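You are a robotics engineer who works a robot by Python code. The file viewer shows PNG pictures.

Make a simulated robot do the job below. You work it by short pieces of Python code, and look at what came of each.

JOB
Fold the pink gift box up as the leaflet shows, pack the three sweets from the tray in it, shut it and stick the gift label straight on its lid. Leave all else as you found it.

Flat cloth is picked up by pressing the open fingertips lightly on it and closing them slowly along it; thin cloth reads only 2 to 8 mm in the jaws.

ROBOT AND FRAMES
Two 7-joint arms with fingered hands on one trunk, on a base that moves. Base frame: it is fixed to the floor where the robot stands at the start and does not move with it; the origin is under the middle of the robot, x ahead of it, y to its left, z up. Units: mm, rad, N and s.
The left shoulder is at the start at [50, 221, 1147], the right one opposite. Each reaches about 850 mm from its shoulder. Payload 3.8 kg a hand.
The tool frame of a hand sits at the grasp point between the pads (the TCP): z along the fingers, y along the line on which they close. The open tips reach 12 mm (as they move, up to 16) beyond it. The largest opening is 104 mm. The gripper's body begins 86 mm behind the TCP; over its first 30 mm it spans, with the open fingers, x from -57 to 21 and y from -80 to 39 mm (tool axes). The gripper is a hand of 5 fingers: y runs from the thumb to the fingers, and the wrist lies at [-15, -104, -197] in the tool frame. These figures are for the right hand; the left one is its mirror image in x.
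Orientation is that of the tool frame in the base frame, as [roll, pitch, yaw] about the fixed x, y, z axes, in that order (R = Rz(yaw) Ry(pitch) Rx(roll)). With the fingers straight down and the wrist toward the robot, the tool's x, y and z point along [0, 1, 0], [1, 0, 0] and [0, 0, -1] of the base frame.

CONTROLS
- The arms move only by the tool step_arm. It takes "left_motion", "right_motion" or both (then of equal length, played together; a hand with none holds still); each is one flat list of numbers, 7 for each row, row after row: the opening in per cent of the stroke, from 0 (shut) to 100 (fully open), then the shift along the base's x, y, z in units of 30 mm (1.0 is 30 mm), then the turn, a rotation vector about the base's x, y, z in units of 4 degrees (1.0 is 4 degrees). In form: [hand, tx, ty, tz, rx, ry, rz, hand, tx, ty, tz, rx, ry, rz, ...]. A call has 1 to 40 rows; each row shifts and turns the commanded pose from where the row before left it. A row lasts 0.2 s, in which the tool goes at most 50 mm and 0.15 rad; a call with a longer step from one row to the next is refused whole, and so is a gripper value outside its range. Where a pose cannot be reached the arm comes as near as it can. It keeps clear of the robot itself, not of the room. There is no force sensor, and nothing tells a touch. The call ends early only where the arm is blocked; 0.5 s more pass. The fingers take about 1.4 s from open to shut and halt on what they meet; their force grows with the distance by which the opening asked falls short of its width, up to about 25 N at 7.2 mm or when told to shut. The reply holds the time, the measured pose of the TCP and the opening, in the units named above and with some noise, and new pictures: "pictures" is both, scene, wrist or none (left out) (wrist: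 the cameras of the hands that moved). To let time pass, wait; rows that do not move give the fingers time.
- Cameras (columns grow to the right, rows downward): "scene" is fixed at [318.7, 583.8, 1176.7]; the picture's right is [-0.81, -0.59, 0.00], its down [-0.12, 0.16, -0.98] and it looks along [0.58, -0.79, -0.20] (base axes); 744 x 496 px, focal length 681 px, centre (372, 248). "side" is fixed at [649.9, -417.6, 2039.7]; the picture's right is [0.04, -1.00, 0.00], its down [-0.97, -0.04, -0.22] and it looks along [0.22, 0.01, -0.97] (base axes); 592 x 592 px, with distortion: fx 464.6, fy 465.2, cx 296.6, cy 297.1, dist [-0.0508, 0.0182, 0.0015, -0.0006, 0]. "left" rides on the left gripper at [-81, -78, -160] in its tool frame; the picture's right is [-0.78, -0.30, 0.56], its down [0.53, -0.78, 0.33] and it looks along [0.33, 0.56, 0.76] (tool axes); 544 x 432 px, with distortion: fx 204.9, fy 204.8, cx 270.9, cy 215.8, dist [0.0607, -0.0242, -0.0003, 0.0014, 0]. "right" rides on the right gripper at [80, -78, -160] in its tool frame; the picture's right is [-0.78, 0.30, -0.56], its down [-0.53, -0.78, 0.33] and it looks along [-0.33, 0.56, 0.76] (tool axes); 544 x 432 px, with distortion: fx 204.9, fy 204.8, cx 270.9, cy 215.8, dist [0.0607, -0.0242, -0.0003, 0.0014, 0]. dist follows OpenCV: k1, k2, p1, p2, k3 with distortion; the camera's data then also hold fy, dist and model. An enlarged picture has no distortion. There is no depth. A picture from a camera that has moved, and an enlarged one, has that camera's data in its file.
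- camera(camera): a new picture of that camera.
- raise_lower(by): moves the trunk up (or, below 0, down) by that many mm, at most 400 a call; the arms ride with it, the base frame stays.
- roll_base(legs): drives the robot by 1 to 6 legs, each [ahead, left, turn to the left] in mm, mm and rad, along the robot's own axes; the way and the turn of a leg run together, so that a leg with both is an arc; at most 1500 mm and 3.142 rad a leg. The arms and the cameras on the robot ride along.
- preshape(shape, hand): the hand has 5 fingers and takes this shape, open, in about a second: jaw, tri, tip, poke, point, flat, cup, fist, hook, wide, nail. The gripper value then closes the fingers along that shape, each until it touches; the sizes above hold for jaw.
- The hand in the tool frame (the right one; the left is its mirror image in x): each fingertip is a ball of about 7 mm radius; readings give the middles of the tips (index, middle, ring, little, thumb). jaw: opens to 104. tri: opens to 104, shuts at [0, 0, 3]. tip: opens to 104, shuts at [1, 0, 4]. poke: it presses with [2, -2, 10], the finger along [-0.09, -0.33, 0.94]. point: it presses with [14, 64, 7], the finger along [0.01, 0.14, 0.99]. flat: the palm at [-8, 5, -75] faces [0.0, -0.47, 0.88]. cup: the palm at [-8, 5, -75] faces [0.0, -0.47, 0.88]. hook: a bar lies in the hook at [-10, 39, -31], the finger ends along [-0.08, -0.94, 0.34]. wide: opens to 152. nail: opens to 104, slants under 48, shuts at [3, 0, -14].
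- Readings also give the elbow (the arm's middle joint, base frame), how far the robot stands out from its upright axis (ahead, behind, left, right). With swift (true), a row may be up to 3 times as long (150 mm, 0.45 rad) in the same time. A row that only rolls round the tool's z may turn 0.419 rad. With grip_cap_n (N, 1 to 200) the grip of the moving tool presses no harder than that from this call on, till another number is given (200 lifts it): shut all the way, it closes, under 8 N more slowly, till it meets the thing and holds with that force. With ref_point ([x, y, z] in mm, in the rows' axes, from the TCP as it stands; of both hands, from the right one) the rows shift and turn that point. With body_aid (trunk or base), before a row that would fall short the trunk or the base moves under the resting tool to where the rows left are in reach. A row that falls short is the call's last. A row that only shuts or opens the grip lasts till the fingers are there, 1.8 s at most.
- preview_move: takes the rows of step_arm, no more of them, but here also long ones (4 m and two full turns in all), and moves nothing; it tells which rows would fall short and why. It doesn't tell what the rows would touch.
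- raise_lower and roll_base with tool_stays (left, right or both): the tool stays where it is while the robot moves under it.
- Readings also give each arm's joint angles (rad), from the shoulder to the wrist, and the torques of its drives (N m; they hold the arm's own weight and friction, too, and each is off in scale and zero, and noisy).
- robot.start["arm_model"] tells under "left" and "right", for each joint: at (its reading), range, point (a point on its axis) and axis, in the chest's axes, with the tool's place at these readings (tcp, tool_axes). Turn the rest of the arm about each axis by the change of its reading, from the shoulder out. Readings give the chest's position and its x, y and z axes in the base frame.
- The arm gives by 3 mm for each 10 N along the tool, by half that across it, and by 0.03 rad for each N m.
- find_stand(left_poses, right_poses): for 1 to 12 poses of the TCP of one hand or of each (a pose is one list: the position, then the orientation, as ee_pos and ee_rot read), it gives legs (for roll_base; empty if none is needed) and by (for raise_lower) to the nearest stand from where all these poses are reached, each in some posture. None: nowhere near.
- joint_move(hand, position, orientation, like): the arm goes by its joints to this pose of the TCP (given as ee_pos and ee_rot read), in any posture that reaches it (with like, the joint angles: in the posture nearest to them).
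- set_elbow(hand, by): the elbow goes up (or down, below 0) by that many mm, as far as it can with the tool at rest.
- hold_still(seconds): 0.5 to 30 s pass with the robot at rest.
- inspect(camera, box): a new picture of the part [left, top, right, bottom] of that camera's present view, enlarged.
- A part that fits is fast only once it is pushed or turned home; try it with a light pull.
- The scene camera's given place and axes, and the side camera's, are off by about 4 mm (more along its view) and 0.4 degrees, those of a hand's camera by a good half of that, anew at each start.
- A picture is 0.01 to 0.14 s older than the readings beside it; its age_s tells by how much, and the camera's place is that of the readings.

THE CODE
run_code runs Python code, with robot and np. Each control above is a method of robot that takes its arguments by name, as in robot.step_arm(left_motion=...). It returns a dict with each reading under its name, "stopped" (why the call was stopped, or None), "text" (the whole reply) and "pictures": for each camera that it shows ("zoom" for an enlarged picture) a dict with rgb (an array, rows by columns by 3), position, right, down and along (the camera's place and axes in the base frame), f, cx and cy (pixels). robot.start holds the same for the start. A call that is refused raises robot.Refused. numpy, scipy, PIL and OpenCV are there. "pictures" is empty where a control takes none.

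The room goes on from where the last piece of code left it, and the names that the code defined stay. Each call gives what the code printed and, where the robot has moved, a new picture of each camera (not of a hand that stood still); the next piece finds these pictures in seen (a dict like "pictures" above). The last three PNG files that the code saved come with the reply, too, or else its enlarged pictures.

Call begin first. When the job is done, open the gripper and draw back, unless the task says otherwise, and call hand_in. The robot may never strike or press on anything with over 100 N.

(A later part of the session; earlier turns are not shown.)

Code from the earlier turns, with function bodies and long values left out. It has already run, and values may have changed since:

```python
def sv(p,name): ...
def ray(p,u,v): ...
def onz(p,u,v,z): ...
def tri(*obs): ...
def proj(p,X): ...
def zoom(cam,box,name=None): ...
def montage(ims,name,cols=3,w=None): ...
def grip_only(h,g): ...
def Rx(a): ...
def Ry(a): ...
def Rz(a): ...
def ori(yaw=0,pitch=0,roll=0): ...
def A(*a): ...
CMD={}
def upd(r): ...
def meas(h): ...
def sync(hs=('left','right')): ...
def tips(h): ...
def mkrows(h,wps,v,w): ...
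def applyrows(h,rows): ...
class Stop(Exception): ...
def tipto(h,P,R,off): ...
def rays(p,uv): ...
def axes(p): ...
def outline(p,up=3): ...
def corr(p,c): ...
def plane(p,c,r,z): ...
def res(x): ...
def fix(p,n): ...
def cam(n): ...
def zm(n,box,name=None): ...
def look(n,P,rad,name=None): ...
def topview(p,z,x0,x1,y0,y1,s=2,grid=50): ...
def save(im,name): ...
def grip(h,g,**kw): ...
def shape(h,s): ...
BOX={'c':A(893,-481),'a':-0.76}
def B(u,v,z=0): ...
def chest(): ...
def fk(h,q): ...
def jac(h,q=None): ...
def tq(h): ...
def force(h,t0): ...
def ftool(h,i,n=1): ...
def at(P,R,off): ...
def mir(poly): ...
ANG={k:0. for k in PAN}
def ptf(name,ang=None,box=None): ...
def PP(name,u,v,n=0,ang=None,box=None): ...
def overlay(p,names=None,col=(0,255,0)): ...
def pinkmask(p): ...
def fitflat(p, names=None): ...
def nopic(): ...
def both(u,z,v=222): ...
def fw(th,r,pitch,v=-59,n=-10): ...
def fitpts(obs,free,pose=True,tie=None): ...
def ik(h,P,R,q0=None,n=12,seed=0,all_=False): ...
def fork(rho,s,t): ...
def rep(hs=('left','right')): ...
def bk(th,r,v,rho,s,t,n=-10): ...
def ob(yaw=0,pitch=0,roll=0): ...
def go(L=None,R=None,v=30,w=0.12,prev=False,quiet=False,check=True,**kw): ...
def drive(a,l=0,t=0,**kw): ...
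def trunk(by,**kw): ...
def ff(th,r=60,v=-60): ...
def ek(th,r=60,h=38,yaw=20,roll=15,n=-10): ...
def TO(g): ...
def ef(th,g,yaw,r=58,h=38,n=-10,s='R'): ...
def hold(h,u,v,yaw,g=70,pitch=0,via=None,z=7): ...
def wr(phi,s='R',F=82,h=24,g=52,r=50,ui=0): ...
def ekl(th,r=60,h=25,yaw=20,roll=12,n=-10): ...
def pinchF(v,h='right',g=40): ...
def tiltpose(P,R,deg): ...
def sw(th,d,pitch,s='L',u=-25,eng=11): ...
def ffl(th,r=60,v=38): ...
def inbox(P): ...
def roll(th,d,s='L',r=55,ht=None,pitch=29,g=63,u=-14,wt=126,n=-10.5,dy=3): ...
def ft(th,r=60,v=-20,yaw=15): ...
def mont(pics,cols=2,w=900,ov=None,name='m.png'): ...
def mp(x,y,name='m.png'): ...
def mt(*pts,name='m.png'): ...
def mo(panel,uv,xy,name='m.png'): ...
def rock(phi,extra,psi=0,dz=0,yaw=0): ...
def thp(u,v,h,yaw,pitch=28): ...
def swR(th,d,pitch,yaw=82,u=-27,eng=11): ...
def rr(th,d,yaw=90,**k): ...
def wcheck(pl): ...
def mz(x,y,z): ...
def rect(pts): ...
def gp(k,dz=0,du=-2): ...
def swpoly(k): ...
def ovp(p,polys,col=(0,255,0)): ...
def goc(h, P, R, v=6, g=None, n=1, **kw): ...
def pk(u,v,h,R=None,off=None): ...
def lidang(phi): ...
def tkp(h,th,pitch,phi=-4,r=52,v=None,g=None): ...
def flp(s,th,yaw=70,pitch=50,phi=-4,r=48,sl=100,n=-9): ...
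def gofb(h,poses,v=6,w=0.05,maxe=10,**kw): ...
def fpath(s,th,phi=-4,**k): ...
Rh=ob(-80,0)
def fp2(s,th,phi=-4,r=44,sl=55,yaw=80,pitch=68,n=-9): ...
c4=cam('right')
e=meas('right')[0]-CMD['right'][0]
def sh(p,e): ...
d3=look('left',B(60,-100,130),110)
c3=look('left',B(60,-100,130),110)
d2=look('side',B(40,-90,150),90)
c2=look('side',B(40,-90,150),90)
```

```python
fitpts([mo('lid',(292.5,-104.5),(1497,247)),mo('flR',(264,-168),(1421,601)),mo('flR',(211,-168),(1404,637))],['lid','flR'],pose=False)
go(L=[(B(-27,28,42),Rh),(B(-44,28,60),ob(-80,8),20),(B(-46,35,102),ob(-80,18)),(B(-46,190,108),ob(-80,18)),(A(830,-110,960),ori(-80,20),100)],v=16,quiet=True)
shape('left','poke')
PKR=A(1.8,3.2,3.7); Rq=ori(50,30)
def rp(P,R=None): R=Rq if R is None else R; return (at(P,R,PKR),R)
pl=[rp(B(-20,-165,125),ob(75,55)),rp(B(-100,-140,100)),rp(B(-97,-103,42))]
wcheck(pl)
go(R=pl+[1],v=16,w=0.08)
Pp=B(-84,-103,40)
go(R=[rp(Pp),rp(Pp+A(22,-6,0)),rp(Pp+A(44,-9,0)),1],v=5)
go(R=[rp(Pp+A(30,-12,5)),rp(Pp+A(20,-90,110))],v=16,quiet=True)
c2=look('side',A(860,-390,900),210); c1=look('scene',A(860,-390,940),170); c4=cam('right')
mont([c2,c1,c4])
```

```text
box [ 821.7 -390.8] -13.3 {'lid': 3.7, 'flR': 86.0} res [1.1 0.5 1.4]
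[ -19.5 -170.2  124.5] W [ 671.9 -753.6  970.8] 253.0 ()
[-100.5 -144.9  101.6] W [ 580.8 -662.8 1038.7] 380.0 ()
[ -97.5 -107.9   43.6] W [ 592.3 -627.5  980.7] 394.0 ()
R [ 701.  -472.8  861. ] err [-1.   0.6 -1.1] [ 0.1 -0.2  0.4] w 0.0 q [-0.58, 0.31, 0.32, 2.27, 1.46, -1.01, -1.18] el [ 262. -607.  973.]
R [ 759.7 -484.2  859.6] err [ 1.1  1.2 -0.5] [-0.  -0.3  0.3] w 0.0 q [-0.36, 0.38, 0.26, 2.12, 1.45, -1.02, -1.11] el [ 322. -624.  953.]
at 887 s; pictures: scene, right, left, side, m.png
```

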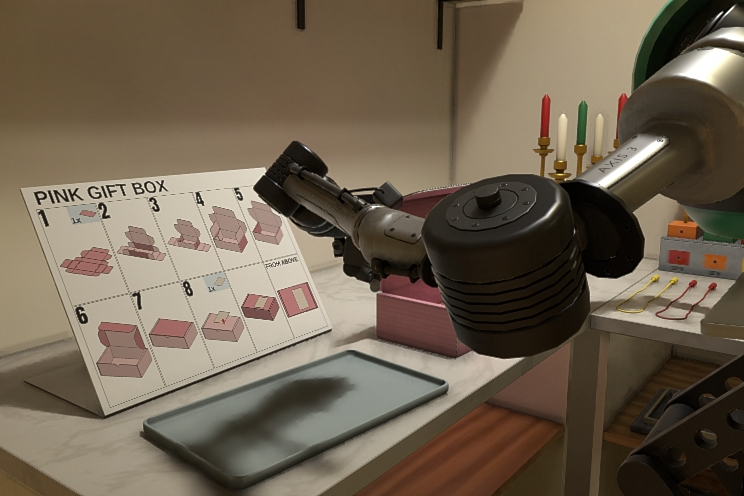

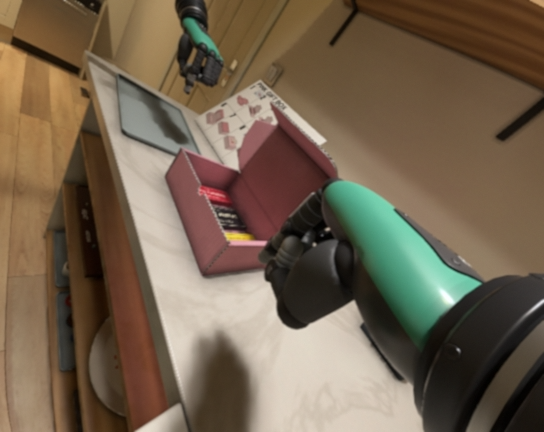

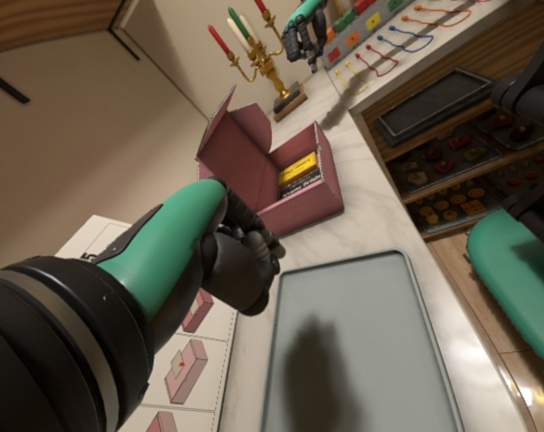

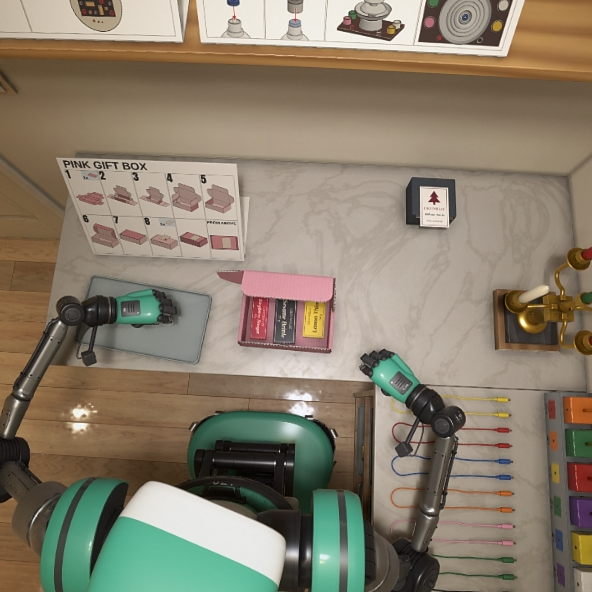

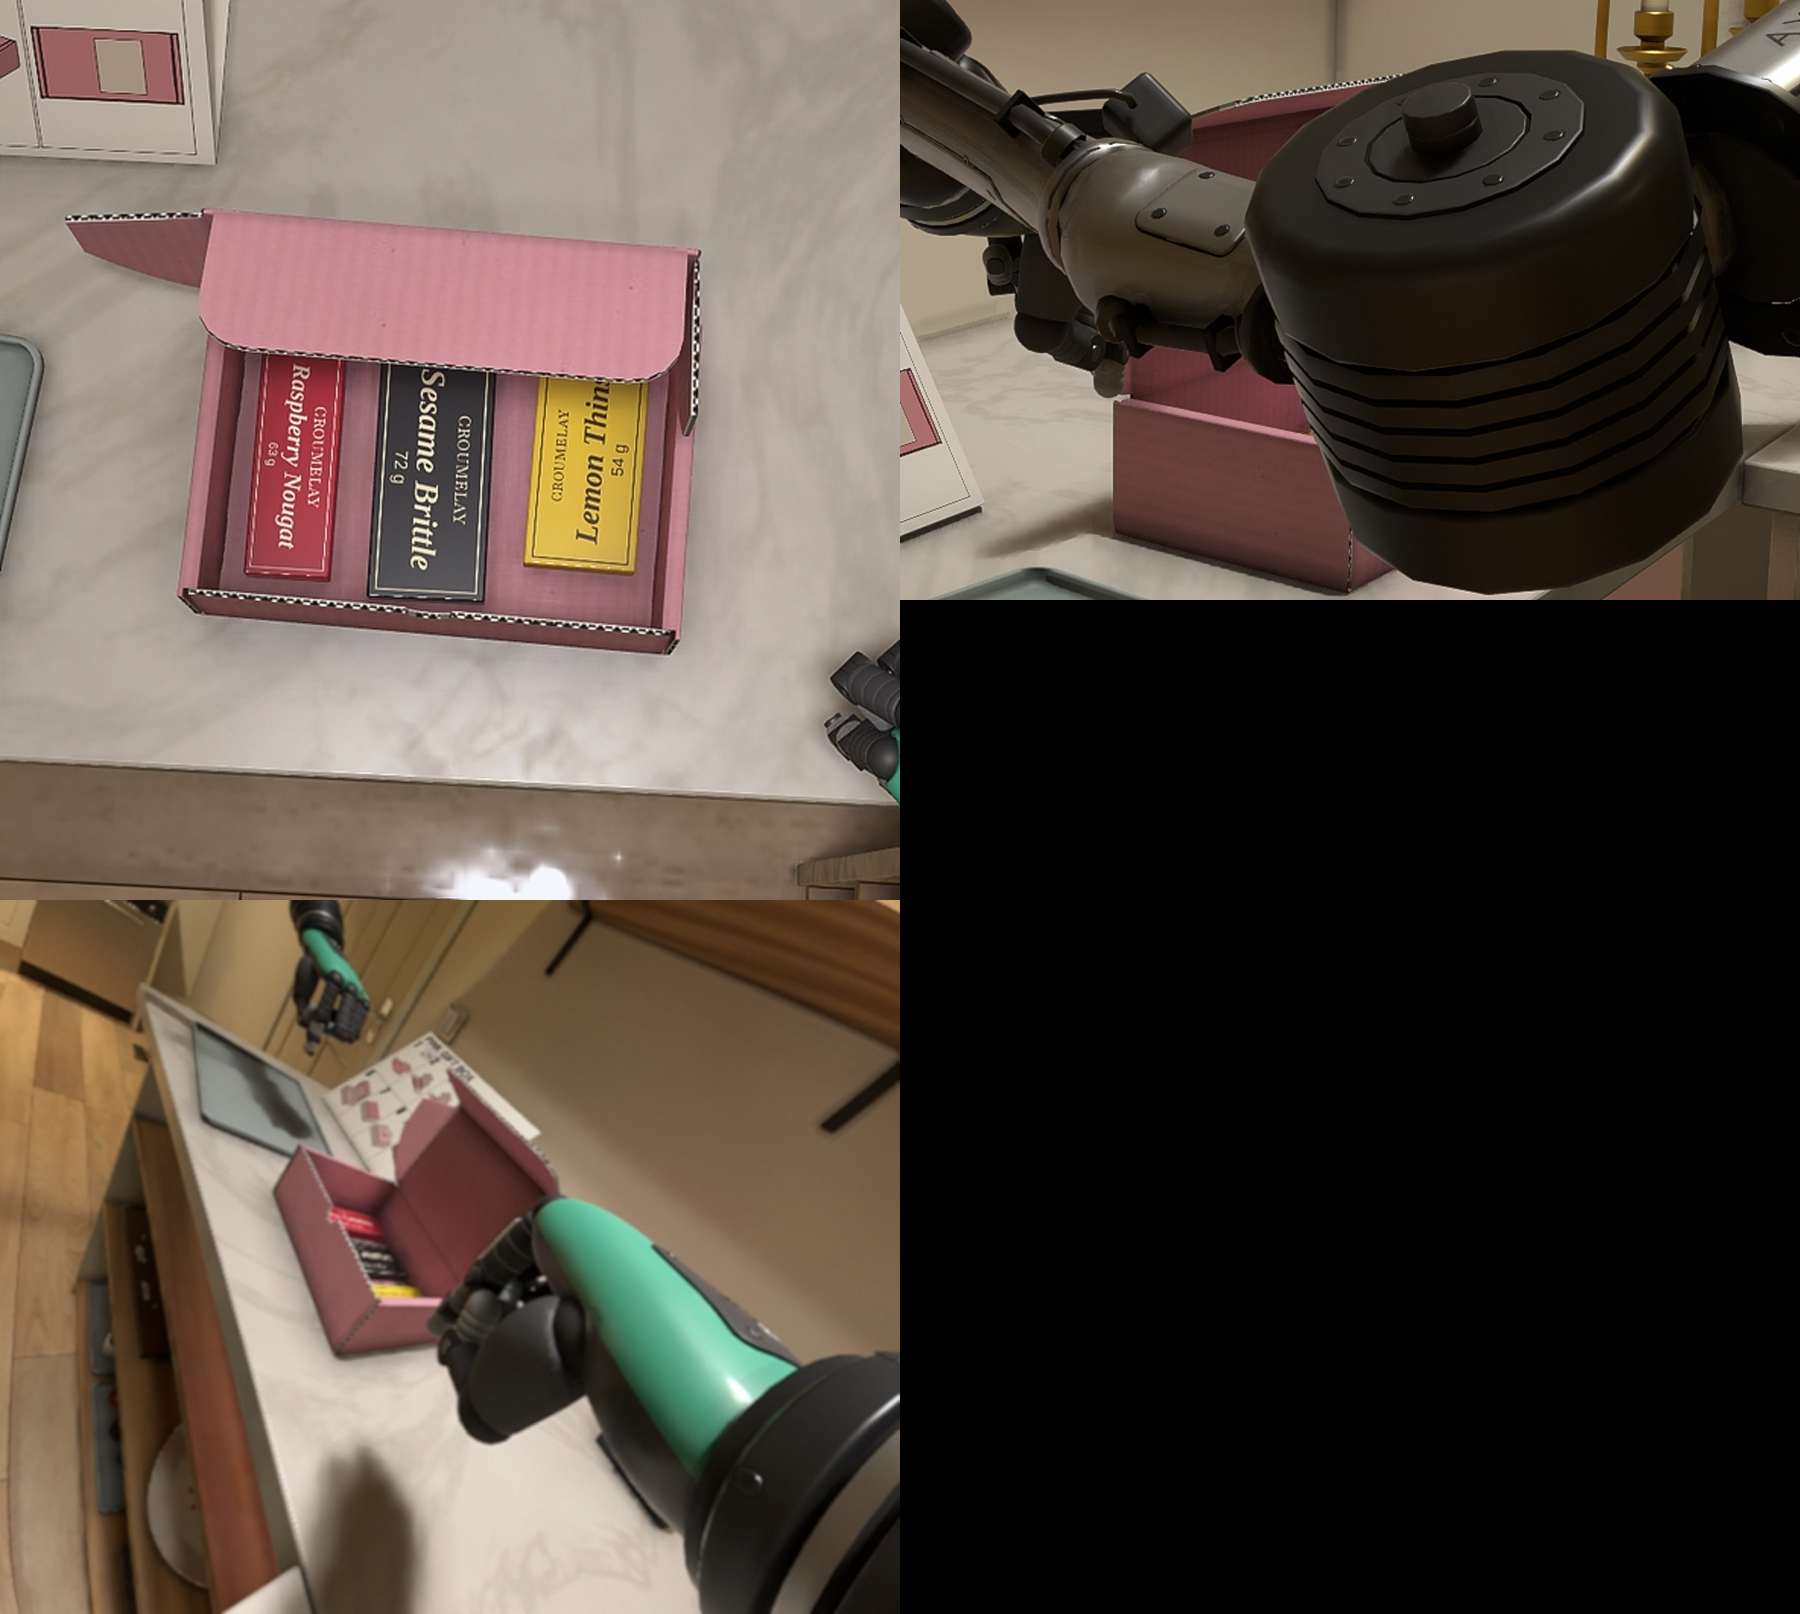

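```python
BOX.update(c=A(850,-380),a=-2)
obs=[mo('F',(-147,113),(187,591)),mo('F',(-147,-113),(671,634)),mo('base',(-76,113,-1.5),(196,614)),mo('base',(-76,-113,-1.5),(670,654)),mo('lid',(292.5,104.5),(205,211)),mo('lid',(292.5,-104.5),(698,252)),mo('flL',(264,168),(66,219)),mo('flR',(264,-168),(694,415)),
 mo('tuck',(359.5,80),(238,349)),mo('tuck',(359.5,-80),(632,380)),mo('base',(-76,117.5,-1.5),(1349,592)),mo('base',(76,117.5,-1.5),(1115,531)),mo('F',(-147,113),(303,1147)),mo('F',(-147,-113),(379,1301)),mo('flL',(264,168),(429,1098))]
fitpts(obs,['F','lid','tuck','flR','flL'])
print('phi',ANG['lid']-(90-ANG['K']))
grip('right',100); shape('right','jaw')
Rh=ob(80,0)
f0=fp2('L',-14,phi=2,yaw=72)
pl=[(f0[0]+Rz(BOX['a'])@A(-30,55,10),f0[1]),(f0[0]+Rz(BOX['a'])@A(0,40,5),f0[1]),f0]
for p in pl: print(p[0],p[0]+p[1]@A(15,-104,-197),p[0]+p[1]@A(58,0,-90))
go(L=pl,prev=True)
go(R=[(B(-46,-190,110),ob(80,18),20),(B(-46,-35,102),ob(80,18)),(B(-44,-28,60),ob(80,8)),(B(-27,-30,44),Rh,55)],prev=True)
mont([c2,c4],ov=['F','K','lid','tuck','flR','flL','base'])
```

```text
box [ 858.8 -385.6] -2.9 {'F': 91.1, 'lid': 4.6, 'tuck': 66.3, 'flR': 85.7, 'flL': -0.8} res [0.6 0.3 5.1 4.6 0.3 0.7 2.8 0.8 1.  0.5 3.3 3.5 1.7 2.3 5.1]
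phi 2.721769430264642
[ 933.5 -184.1  957. ] [890.2  33.8 934.4] [967.7 -88.4 990.7]
[ 962.8 -200.6  952. ] [919.4  17.3 929.4] [ 997.  -104.9  985.7]
[ 960.8 -240.5  947. ] [917.4 -22.7 924.4] [ 995.  -144.8  980.7]
12 rows: every row is in reach
15 rows: every row is in reach
at 889 s; pictures: scene, right, side, m.png
```

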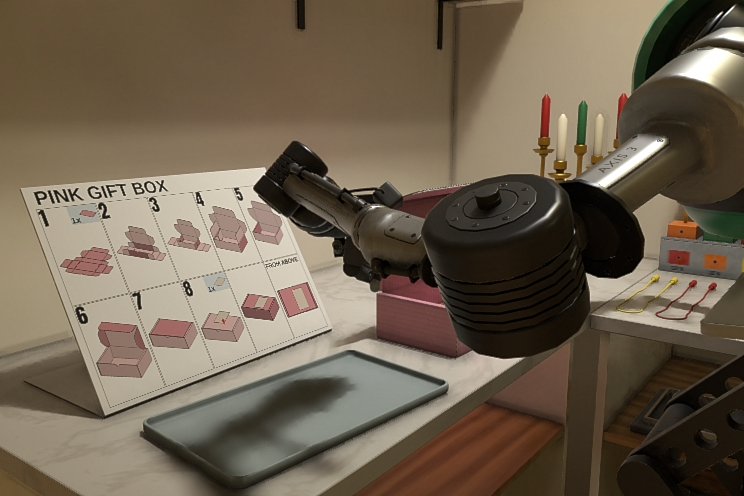

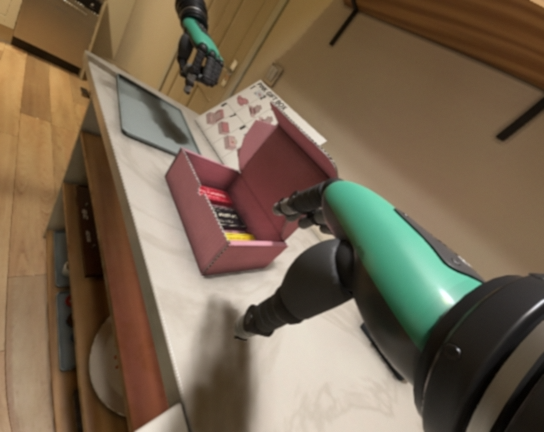

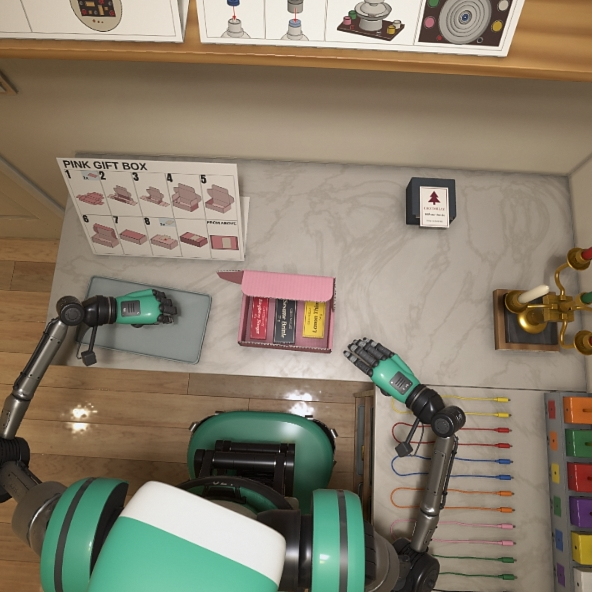

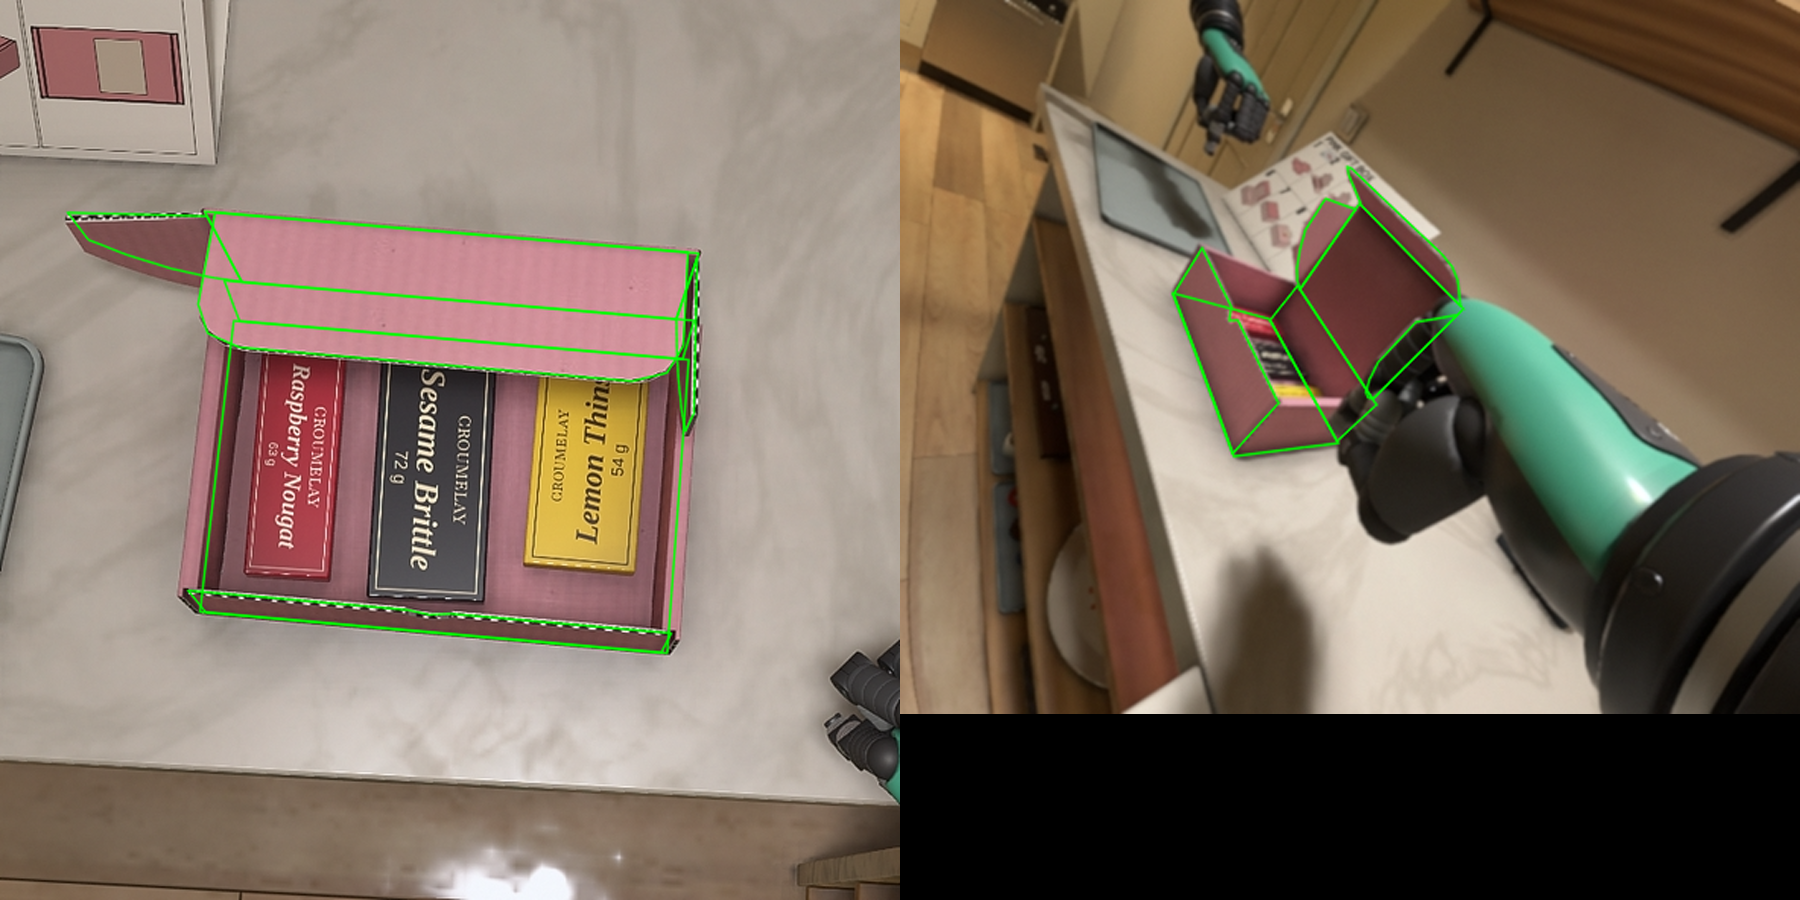

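```python
obs2=obs[:2]+obs[4:10]+obs[10:14]+[mo('flL',(211,168),(85,252)),mo('flL',(163,136),(160,279))]
fitpts(obs2,['F','K','lid','tuck','flR','flL']); print('phi',ANG['lid']-(90-ANG['K']))
Rh=ob(76,0)
go(R=[(B(-46,-200,112),ob(76,18),20),(B(-46,-35,103),ob(76,18)),(B(-42,0,70),ob(76,8)),(B(-35,5,42),Rh),1],v=16,quiet=True); t0=tq('right'); e=meas('right')[0]-CMD['right'][0]
go(R=[(B(-35,5,19.5)-e,Rh),1],v=4,quiet=True); print('hold',force('right',t0),inbox(meas('right')[0]),e)
f0=fp2('L',-14,phi=2,yaw=72)
go(L=[(f0[0]+Rz(BOX['a'])@A(-30,55,10),f0[1]),(f0[0]+Rz(BOX['a'])@A(0,40,5),f0[1]),f0,1],v=14,w=0.1)
e=meas('left')[0]-CMD['left'][0]
go(L=[sh(fp2('L',t,phi=p,yaw=y,sl=52),e) for t,p,y in [(0,2,74),(15,2,76),(30,2,78),(45,2,80)]]+[1],v=5)
ANG.update(flL=45)
c2=look('side',B(20,30,100),200); c3=look('right',B(60,110,130),130); c4=cam('left')
mont([c2,c3,c4],ov=['lid','flL','base'])
```

```text
box [ 857.6 -384.8] -2.8 {'F': 92.3, 'K': 91.3, 'lid': -0.7, 'tuck': 68.9, 'flR': 85.2, 'flL': 1.2} res [0.2 0.8 1.  0.5 0.6 0.5 0.5 0.8 3.6 3.6 1.6 1.9 0.6 4.5]
phi 0.5762175239150689
hold [-4.  -4.2 20.2] [-36.1   4.3  29.4] [ 0.   0.6 -1.8]
L [ 953.2 -237.5  946.3] err [-2.2  1.9 -0.7] [ 0.1  0.1 -0.1] w 0.0 q [0.66, 0.31, -0.4, 0.98, 2.36, -1.22, -1.79] el [588.  14. 987.]
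L [ 913.2 -239.5  943.4] err [-0.9  2.8  0.2] [ 0.1 -0.1  0.1] w 0.0 q [0.62, 0.34, -0.41, 1.03, 2.36, -1.32, -1.76] el [580.  18. 985.]
at 904 s; pictures: scene, right, left, side, m.png
```

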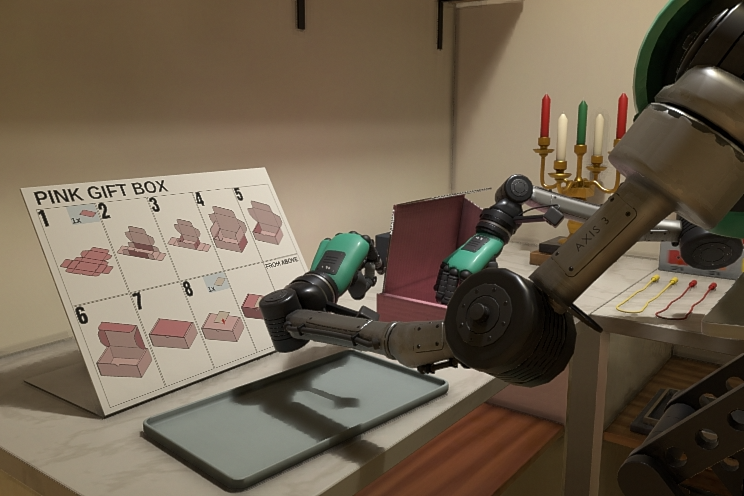

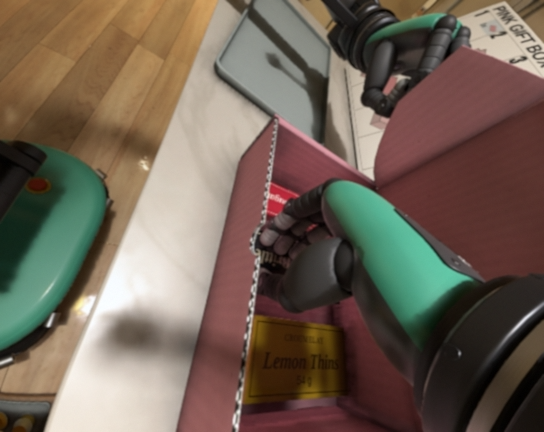

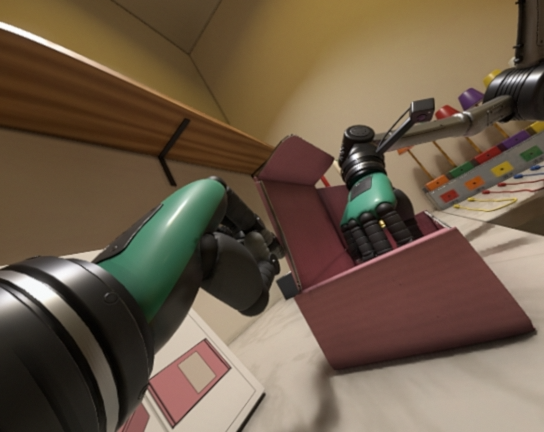

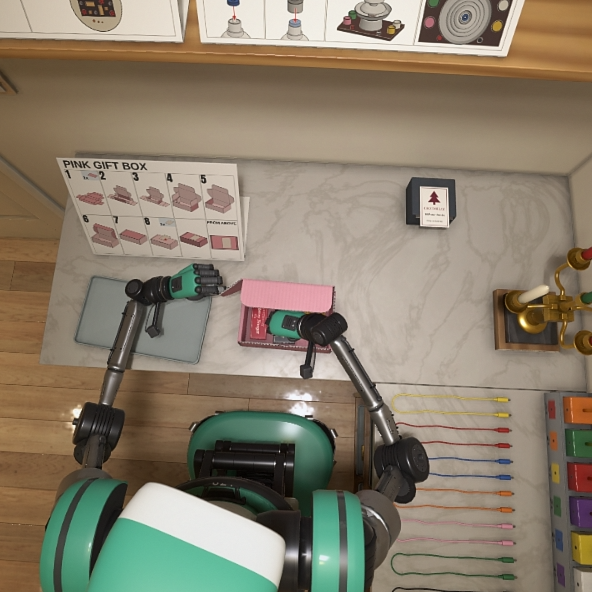

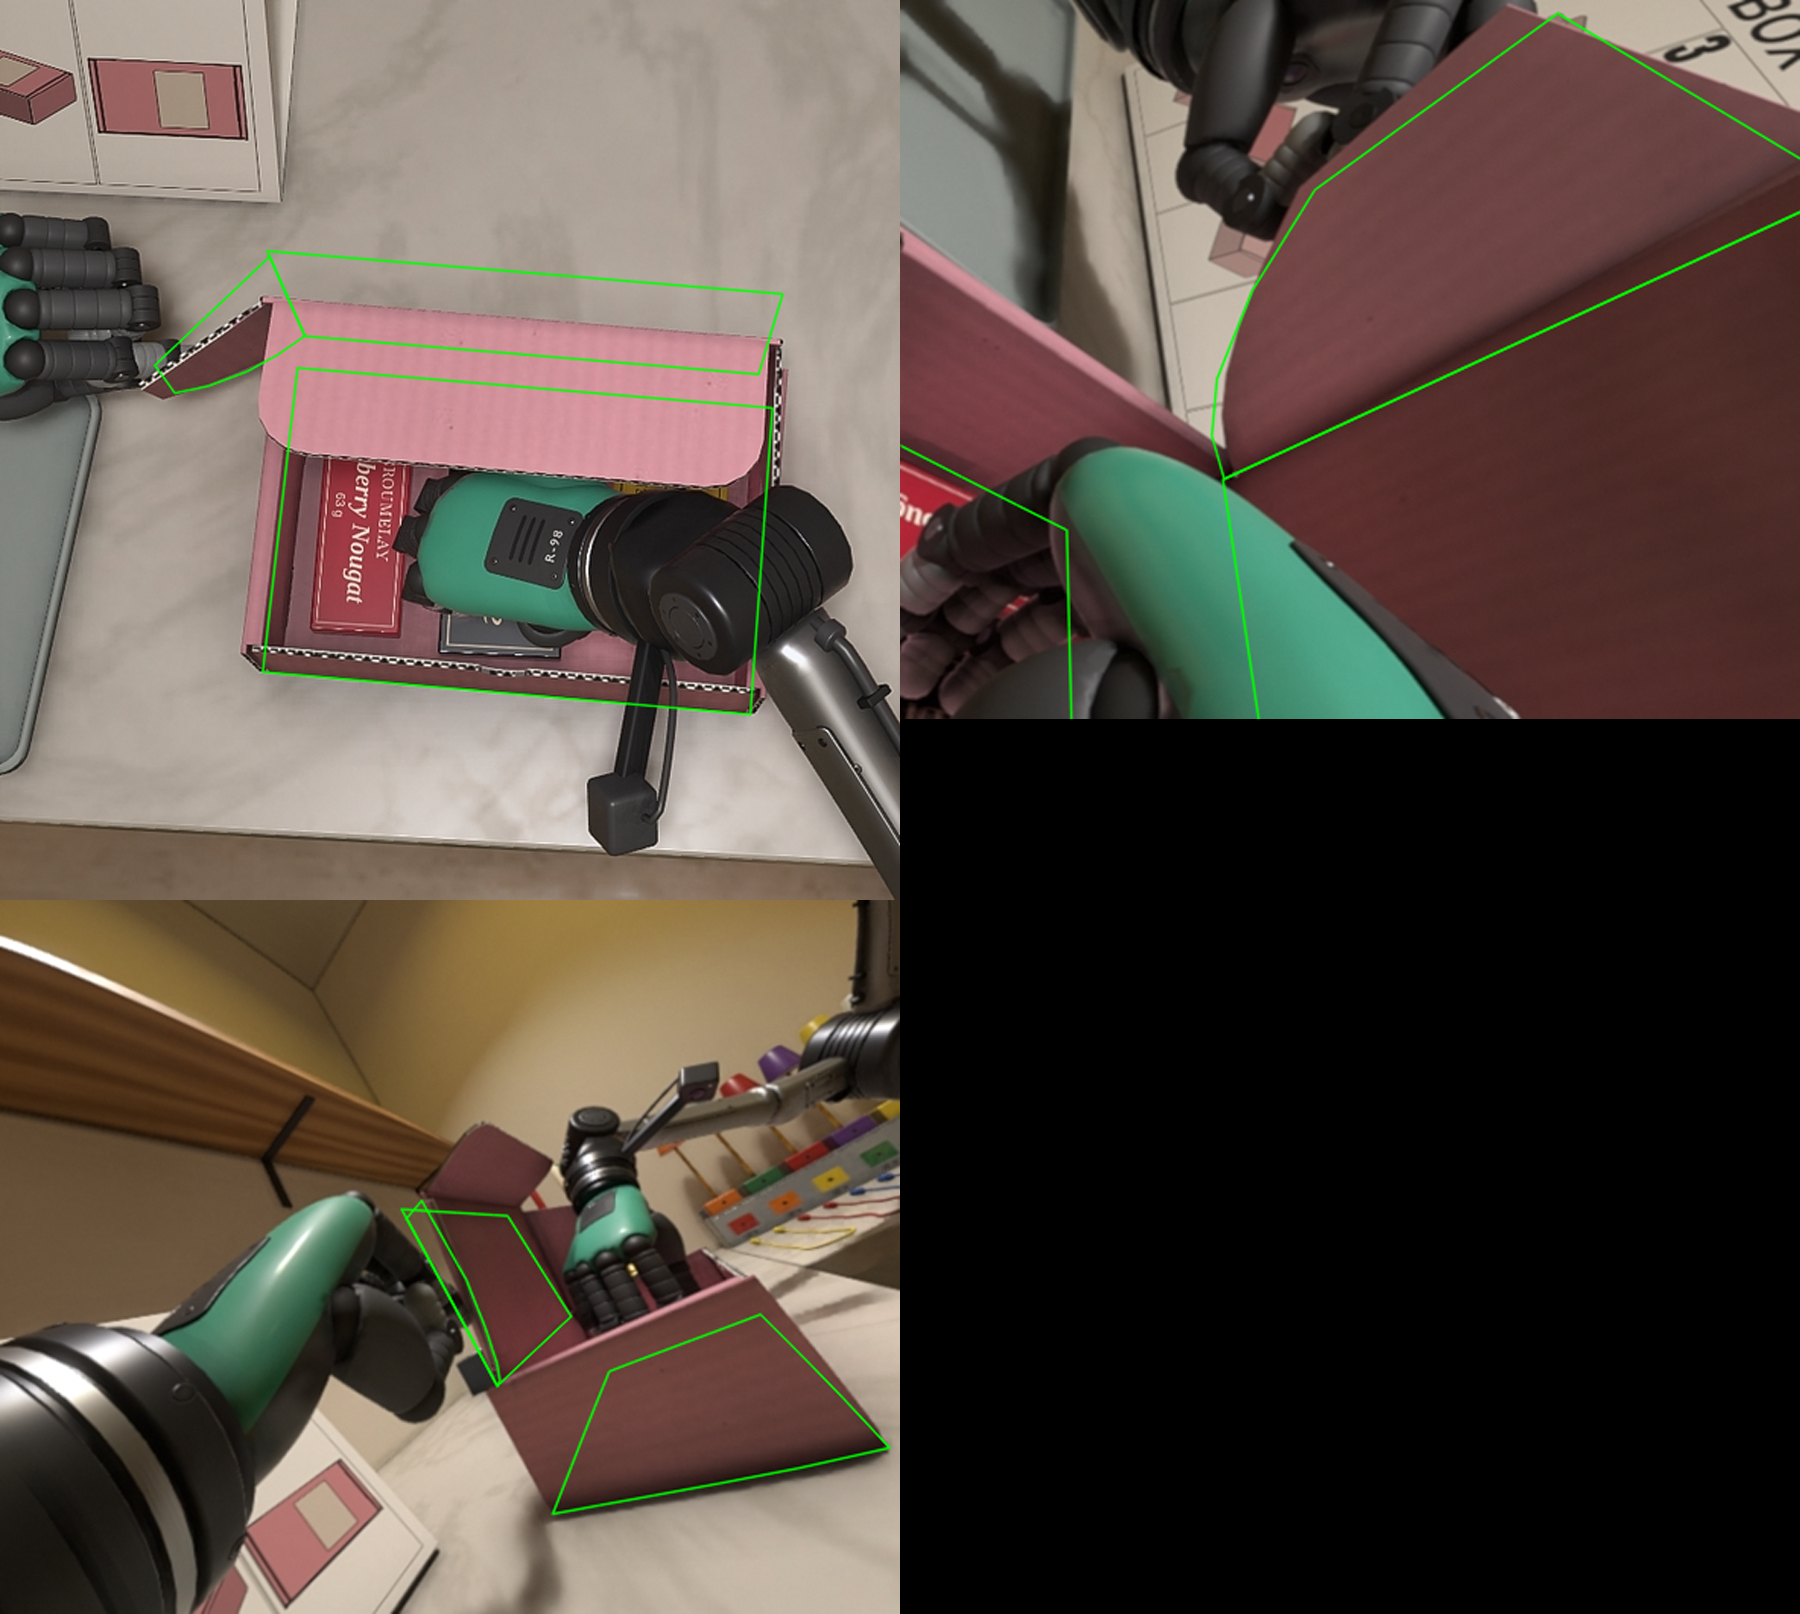

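```python
e=meas('left')[0]-CMD['left'][0]
go(L=[sh(fp2('L',t,phi=p,sl=52),e) for t,p in [(57,1),(70,0),(82,0),(93,0)]]+[1],v=4)
ANG.update(flL=93)
c2=look('side',B(40,90,150),90); c3=look('right',B(60,110,130),130); c4=cam('left')
mont([c2,c3,c4],ov=['flL'])
```

```text
L [ 891.2 -270.8  944.2] err [-2.3  2.3  1. ] [ 0.1 -0.1  0.1] w 0.0 q [0.54, 0.34, -0.45, 1.18, 2.36, -1.22, -1.75] el [561.  18. 973.]
at 907 s; pictures: scene, left, side, m.png
```

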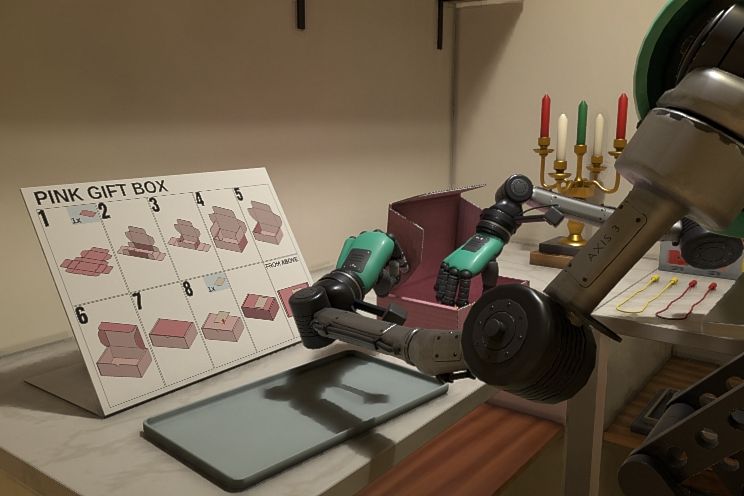

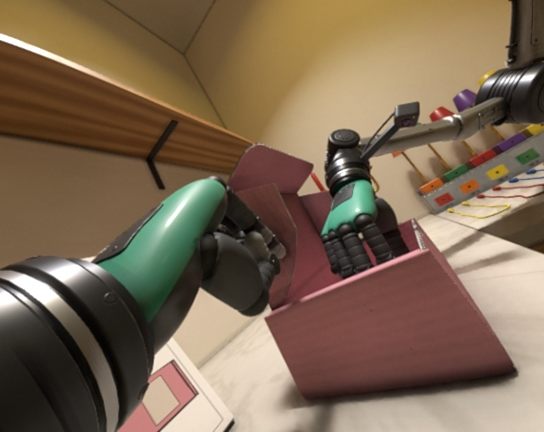

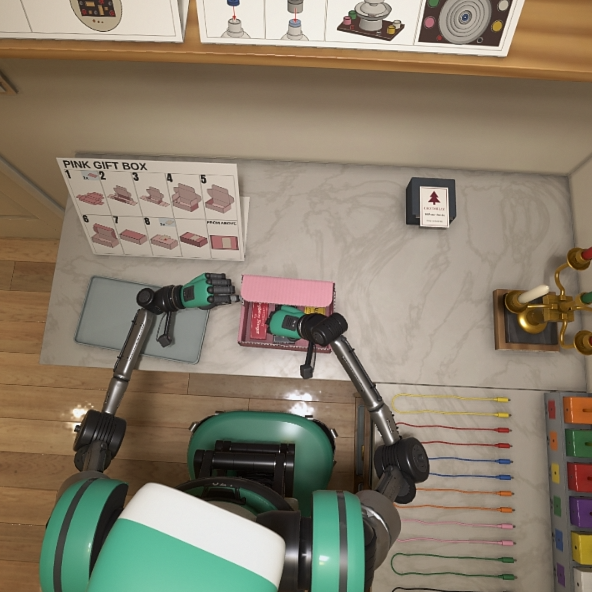

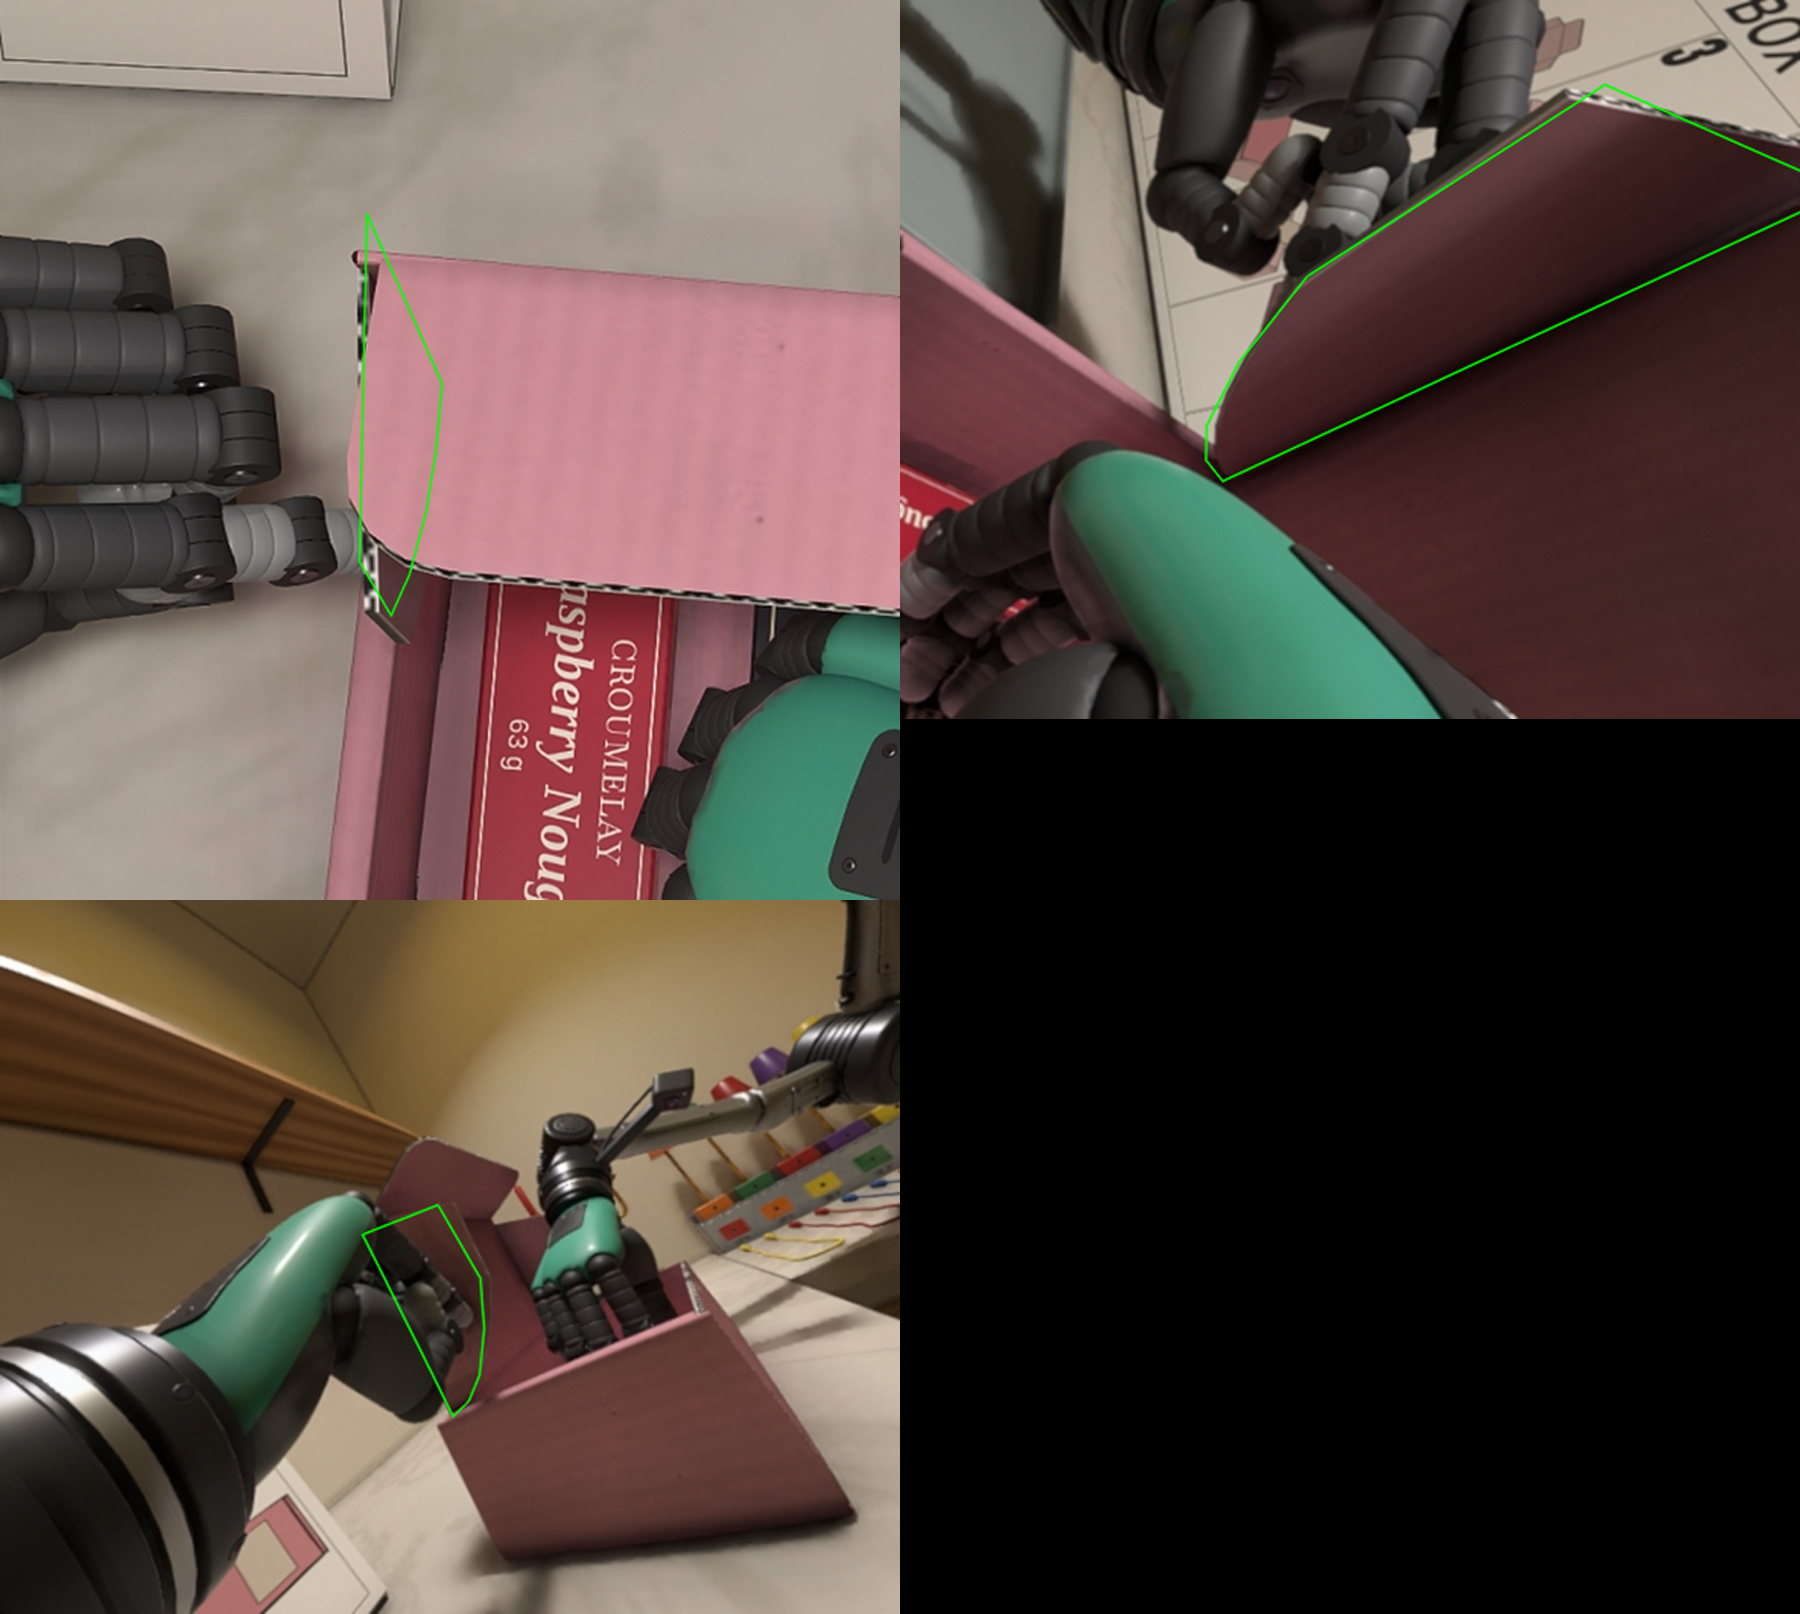

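```python
fitpts([mo('lid',(292.5,104.5),(357,257)),mo('flL',(264,168),(372,612)),mo('flL',(211,168),(404,643))],['lid','flL'],pose=False)
e=meas('left')[0]-CMD['left'][0]
go(L=[sh(fp2('L',t,phi=2,r=41,sl=52),e) for t in (103,113)]+[8],v=4)
d2=look('side',B(40,90,150),90); d3=look('right',B(60,100,130),130)
go(L=[sh(fp2('L',t,phi=1,r=42,sl=52),e) for t in (98,78)]+[(sh(fp2('L',72,phi=0,r=42,sl=52),e)[0]+Rz(BOX['a'])@A(0,25,0),fp2('L',70)[1]),3],v=6)
c2=look('side',B(40,90,150),90); c3=look('right',B(60,100,130),130)
mont([d2,d3,c2,c3])
```

```text
box [ 857.6 -384.8] -2.8 {'lid': 3.6, 'flL': 95.4} res [0.4 0.3 0.1]
L [ 894.8 -285.2  941.7] err [-0.8  1.9  0.7] [ 0.1 -0.2  0. ] w 0.0 q [0.55, 0.31, -0.46, 1.16, 2.34, -1.21, -1.76] el [563.  12. 970.]
L [ 902.  -232.3  943.3] err [-2.1  0.8  0.8] [ 0.1 -0.2  0. ] w 0.0 q [0.59, 0.38, -0.43, 1.08, 2.39, -1.32, -1.76] el [570.  33. 981.]
at 913 s; pictures: scene, left, side, m.png
```

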